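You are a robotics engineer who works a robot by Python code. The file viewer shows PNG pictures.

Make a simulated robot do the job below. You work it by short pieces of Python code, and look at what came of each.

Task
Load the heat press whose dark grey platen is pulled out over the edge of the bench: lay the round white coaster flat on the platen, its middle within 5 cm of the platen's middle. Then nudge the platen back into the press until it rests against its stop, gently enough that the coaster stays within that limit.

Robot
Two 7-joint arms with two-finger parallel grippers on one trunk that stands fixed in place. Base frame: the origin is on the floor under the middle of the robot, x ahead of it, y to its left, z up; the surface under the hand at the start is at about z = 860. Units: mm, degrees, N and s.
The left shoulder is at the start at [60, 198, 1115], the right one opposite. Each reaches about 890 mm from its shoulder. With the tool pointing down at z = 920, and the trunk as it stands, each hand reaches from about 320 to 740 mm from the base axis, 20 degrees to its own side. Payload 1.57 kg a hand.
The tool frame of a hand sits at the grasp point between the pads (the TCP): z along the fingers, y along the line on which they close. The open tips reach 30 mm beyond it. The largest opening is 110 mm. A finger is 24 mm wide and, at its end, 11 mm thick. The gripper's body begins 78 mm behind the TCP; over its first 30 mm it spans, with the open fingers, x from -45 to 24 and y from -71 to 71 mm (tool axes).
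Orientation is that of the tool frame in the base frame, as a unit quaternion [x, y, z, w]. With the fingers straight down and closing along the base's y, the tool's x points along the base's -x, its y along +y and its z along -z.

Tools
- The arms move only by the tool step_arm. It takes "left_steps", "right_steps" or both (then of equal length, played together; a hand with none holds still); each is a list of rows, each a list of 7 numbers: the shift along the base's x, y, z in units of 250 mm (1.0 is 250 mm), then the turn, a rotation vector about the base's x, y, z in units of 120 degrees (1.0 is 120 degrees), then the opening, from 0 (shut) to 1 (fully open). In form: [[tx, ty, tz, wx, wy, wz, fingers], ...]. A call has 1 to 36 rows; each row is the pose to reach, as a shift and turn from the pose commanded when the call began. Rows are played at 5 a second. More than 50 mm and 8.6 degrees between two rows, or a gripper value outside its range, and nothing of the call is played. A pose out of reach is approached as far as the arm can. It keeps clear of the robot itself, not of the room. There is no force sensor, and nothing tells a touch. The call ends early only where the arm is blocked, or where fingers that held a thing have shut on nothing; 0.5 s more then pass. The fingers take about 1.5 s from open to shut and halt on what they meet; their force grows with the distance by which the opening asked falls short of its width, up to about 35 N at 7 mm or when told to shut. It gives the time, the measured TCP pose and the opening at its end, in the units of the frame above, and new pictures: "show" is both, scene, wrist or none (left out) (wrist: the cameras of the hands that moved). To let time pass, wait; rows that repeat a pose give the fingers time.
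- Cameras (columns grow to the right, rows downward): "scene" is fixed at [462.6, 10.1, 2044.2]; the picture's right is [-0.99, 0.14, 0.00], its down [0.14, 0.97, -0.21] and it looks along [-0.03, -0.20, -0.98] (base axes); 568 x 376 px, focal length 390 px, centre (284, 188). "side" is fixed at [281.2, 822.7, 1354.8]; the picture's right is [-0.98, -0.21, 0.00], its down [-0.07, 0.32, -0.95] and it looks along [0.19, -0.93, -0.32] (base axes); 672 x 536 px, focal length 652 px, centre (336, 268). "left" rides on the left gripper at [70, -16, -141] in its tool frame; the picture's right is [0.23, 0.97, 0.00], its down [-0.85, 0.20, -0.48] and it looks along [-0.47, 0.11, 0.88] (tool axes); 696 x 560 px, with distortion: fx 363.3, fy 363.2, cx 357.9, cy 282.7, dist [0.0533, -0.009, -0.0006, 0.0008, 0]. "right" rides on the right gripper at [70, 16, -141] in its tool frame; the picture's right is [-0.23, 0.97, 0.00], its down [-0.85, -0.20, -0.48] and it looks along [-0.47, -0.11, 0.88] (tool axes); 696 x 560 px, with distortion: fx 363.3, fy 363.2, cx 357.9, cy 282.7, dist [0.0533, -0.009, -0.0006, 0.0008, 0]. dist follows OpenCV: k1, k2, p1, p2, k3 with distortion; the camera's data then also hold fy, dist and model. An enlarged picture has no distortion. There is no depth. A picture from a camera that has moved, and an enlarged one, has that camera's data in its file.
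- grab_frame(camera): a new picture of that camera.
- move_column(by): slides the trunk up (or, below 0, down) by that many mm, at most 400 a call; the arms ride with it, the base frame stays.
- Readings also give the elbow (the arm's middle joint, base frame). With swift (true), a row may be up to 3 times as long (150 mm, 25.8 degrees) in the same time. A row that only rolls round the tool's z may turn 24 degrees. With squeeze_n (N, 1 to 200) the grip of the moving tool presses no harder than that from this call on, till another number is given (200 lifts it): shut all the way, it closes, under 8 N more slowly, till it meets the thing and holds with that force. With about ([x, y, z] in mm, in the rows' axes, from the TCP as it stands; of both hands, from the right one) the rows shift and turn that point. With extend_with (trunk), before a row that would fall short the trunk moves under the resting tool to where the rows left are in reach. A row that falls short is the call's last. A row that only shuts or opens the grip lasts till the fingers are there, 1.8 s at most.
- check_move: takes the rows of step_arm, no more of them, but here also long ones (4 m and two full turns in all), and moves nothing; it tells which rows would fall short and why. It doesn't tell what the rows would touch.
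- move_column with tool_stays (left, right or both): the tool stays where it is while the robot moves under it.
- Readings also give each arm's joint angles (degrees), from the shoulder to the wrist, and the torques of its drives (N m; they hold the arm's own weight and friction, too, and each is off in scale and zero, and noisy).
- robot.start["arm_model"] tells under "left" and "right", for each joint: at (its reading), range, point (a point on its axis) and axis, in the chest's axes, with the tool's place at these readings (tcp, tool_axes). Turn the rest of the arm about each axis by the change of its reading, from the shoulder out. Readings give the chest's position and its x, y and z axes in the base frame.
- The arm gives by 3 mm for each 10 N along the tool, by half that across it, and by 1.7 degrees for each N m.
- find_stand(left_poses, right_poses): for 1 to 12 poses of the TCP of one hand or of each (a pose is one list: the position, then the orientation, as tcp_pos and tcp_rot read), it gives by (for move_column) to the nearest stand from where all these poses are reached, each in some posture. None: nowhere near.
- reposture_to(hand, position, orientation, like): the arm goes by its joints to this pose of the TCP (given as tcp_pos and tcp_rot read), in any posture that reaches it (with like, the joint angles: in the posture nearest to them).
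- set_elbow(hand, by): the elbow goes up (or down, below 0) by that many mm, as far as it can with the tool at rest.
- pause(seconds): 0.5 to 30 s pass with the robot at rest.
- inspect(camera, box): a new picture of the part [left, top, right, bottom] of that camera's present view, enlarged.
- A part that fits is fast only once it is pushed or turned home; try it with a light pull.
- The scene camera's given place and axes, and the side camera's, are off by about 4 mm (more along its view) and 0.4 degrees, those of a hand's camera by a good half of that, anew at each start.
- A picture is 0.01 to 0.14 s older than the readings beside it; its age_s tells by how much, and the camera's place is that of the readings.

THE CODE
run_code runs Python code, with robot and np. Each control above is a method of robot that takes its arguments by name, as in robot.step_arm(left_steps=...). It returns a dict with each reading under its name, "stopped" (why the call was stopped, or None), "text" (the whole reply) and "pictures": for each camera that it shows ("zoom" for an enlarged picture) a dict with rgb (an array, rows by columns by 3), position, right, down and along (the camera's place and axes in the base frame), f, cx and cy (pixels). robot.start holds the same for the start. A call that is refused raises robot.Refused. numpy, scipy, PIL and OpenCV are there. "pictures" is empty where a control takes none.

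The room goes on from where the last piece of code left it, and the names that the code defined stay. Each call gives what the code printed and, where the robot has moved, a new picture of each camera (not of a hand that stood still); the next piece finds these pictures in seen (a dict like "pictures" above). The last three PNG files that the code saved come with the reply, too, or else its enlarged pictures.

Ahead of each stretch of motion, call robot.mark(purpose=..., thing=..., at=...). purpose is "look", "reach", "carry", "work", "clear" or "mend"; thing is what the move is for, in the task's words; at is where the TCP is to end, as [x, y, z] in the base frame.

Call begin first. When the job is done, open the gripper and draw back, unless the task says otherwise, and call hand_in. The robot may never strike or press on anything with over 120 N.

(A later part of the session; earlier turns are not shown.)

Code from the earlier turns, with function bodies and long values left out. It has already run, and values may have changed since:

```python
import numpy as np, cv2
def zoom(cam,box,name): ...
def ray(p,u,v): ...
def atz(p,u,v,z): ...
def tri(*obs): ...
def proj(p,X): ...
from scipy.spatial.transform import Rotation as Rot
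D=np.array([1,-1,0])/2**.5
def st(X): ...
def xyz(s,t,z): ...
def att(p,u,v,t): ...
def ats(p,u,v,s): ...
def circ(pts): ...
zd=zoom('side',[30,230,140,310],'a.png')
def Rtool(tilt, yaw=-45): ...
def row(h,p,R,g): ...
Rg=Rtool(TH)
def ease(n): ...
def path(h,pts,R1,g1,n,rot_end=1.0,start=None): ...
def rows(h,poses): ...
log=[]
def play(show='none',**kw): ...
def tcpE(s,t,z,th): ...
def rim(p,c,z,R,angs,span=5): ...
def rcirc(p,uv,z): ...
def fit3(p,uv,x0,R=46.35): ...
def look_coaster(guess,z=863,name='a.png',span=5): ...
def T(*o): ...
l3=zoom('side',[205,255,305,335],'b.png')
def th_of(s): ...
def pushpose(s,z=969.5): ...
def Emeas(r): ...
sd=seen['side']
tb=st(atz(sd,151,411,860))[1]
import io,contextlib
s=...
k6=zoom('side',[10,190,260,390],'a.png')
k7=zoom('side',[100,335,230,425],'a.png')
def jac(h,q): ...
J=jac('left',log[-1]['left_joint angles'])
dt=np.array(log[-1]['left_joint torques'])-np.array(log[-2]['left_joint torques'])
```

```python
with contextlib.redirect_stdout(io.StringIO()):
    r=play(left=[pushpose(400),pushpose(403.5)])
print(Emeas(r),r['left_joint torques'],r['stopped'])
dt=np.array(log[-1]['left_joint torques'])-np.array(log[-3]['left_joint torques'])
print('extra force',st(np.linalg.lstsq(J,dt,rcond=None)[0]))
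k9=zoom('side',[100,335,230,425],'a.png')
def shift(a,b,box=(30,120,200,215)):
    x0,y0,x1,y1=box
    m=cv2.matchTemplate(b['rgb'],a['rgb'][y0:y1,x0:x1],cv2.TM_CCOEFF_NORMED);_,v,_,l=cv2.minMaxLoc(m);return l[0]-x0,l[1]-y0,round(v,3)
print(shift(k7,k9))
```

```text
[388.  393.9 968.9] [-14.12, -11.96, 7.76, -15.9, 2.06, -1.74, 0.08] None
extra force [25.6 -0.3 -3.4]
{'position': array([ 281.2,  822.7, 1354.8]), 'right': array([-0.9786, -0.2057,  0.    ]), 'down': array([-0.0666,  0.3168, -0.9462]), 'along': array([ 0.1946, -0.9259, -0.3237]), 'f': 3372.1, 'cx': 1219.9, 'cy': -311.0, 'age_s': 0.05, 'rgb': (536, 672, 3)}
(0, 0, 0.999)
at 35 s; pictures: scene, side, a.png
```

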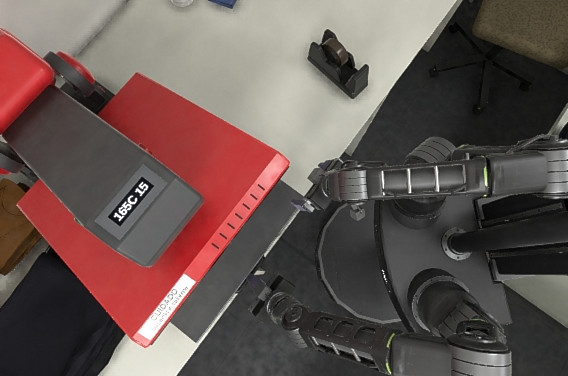

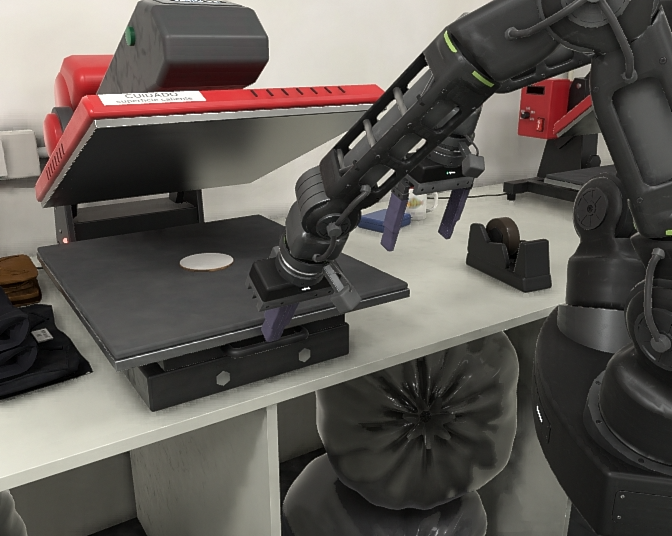

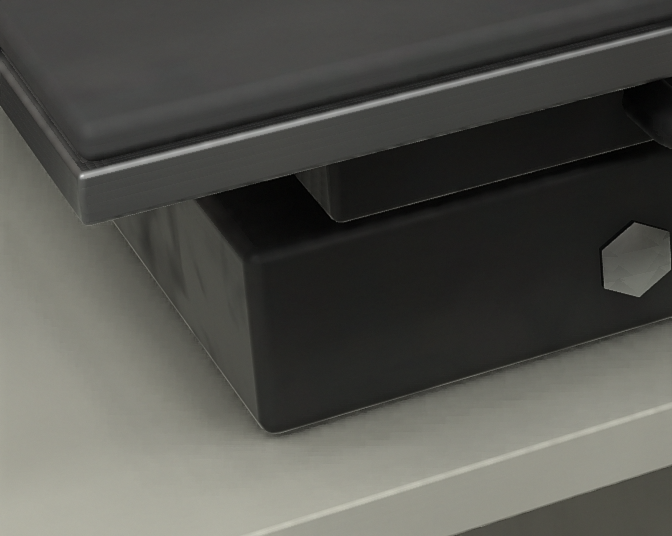

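```python
R36=Rtool(36)
endL=tcpE(275,400,1005,30)
PLb=[pushpose(397),pushpose(389),pushpose(378)]+[(tcpE(s_,394+6*u,969.5+35.5*u*u,36-6*u),Rtool(36-6*u),g) for s_,g in zip([362,342,321,302,288,279,275],[.2,.4,.6,.8,1,1,1]) for u in [(378-s_)/103]]
PRb=path('right',[xyz(388,30,1118)],Rg,1,len(PLb))
t=robot.check_move(left_steps=rows('left',PLb),right_steps=rows('right',PRb))['text'];print(t)
if t.startswith('every'):
    robot.mark(purpose='clear',thing='platen',at=endL.round().tolist())
    r=play(left=PLb,right=PRb)
    k10=zoom('side',[100,335,230,425],'a.png');print('platen shift px',shift(k7,k10))
    k11=zoom('side',[20,170,420,430],'b.png')
```

```text
every row is in reach
left cmd [ 459.3  106.3 1025. ] [ 249.6  400.  1025. ] meas [ 247.8  399.7 1026.3] rot err [-0.17 -0.17 -0.06]
right cmd [ 295.6 -253.1 1118. ] [ 388.   30. 1118.] meas [ 386.    29.2 1116.4] rot err [-0.33  0.09  0.31]
stopped None
time_s: 38.2
left_tcp_pos: [457.9, 107.4, 1026.3]
left_tcp_rot: [0.37, 0.892, -0.1, 0.241]
left_finger_gap: 109.5
left_joint angles: [-70.8, 1.0, -62.8, 131.0, 0.1, 27.6, -40.6]
left_joint torques: [-3.94, -0.7, 3.47, -5.67, 0.13, -0.37, -0.01]
left_elbow: [97.7, 295.4, 1407.5]
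right_tcp_pos: [293.6, -252.3, 1116.4]
right_tcp_rot: [0.374, 0.911, -0.069, 0.161]
right_finger_gap: 110.2
right_joint angles: [43.4, -52.9, 40.4, 140.0, 1.2, 62.5, 31.8]
right_joint torques: [0.21, 1.42, -1.56, -9.83, -0.24, -0.43, -0.01]
right_elbow: [-90.1, -105.2, 1369.9]
left joints allow a turn about the tool's z of: [130.0, -270.0]
right joints allow a turn about the tool's z of: [20.0, -250.0]
trunk travel left (down, up): [-563.0, 27.0]
chest position: [0.2, 1.4, 1115.0]
chest axes: [[1.0, 0.0, -0.0004], [0.0, 1.0, -0.0003], [0.0004, 0.0003, 1.0]]
{'position': array([ 281.2,  822.7, 1354.8]), 'right': array([-0.9786, -0.2057,  0.    ]), 'down': array([-0.0666,  0.3168, -0.9462]), 'along': array([ 0.1946, -0.9259, -0.3237]), 'f': 3372.1, 'cx': 1219.9, 'cy': -311.0, 'age_s': 0.021, 'rgb': (536, 672, 3)}
platen shift px (0, 0, 0.999)
{'position': array([ 281.2,  822.7, 1354.8]), 'right': array([-0.9786, -0.2057,  0.    ]), 'down': array([-0.0666,  0.3168, -0.9462]), 'along': array([ 0.1946, -0.9259, -0.3237]), 'f': 1095.9, 'cx': 530.9, 'cy': 214.2, 'age_s': 0.021, 'rgb': (536, 672, 3)}
at 38 s; pictures: scene, right, left, side, a.png, b.png
```

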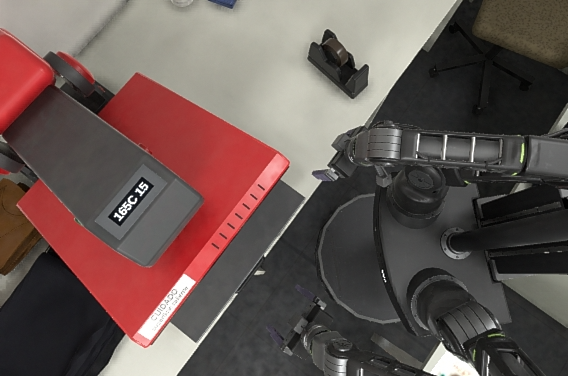

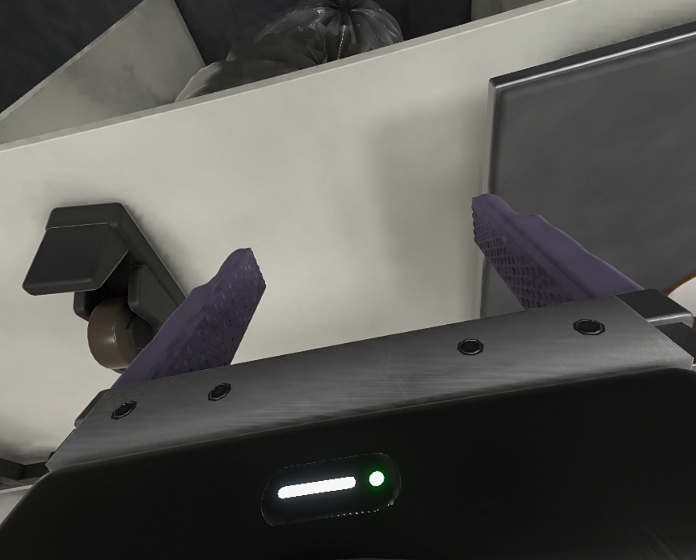

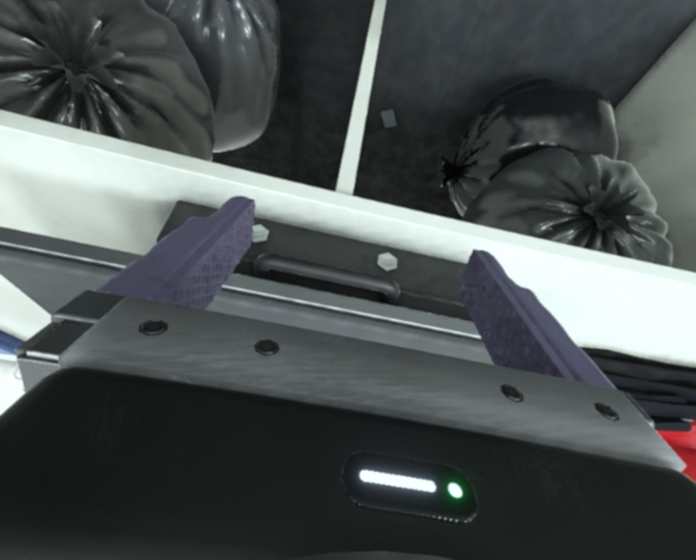

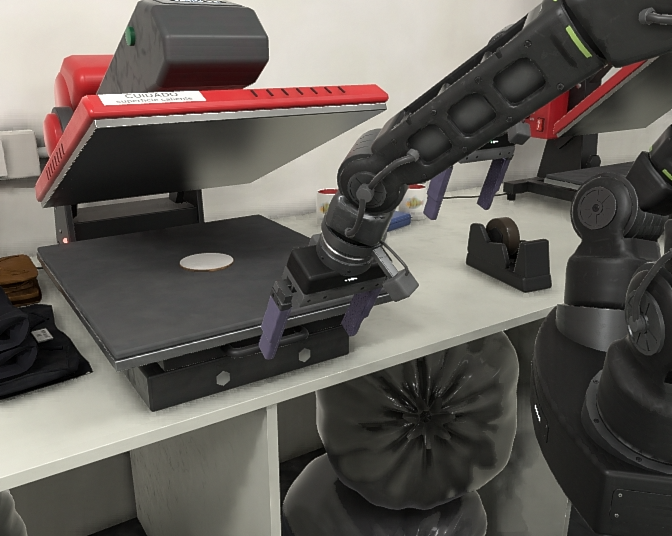

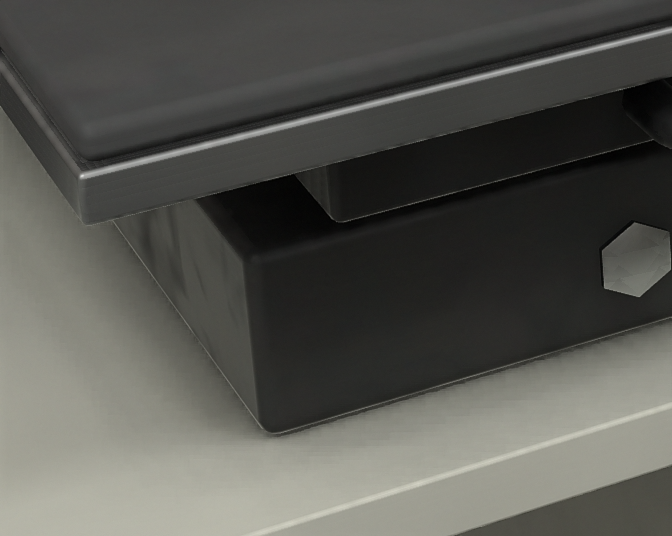

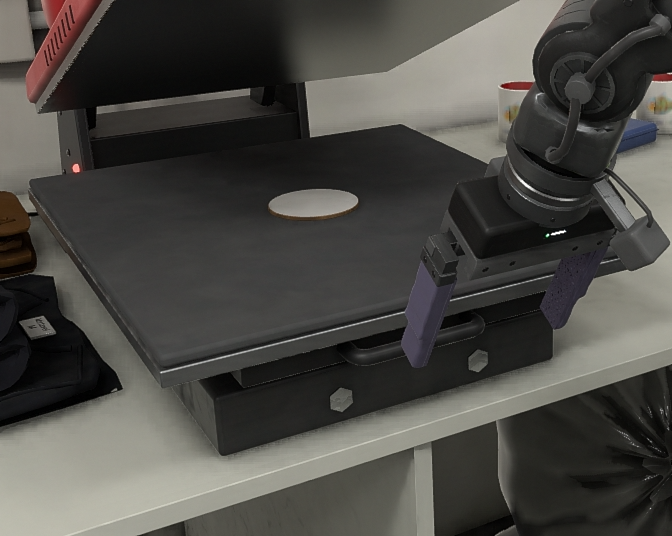

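```python
cm=circ([atz(k11,*q,989) for q in [(268,206),(358,200),(314,189),(312,217)]])[0]
mid=(atz(k11,162,361,985)+atz(k11,401,124,985))/2
print(cm,mid.round(1),np.linalg.norm(cm[:2]-mid[:2]).round(1))
```

```text
[ 735.7 -213.8   47.6] [ 730.4 -209.2  985. ] 7.0
at 38 s; pictures: none, as the robot has not moved
```

Request:
hand_in()

```text
Handed in.
```

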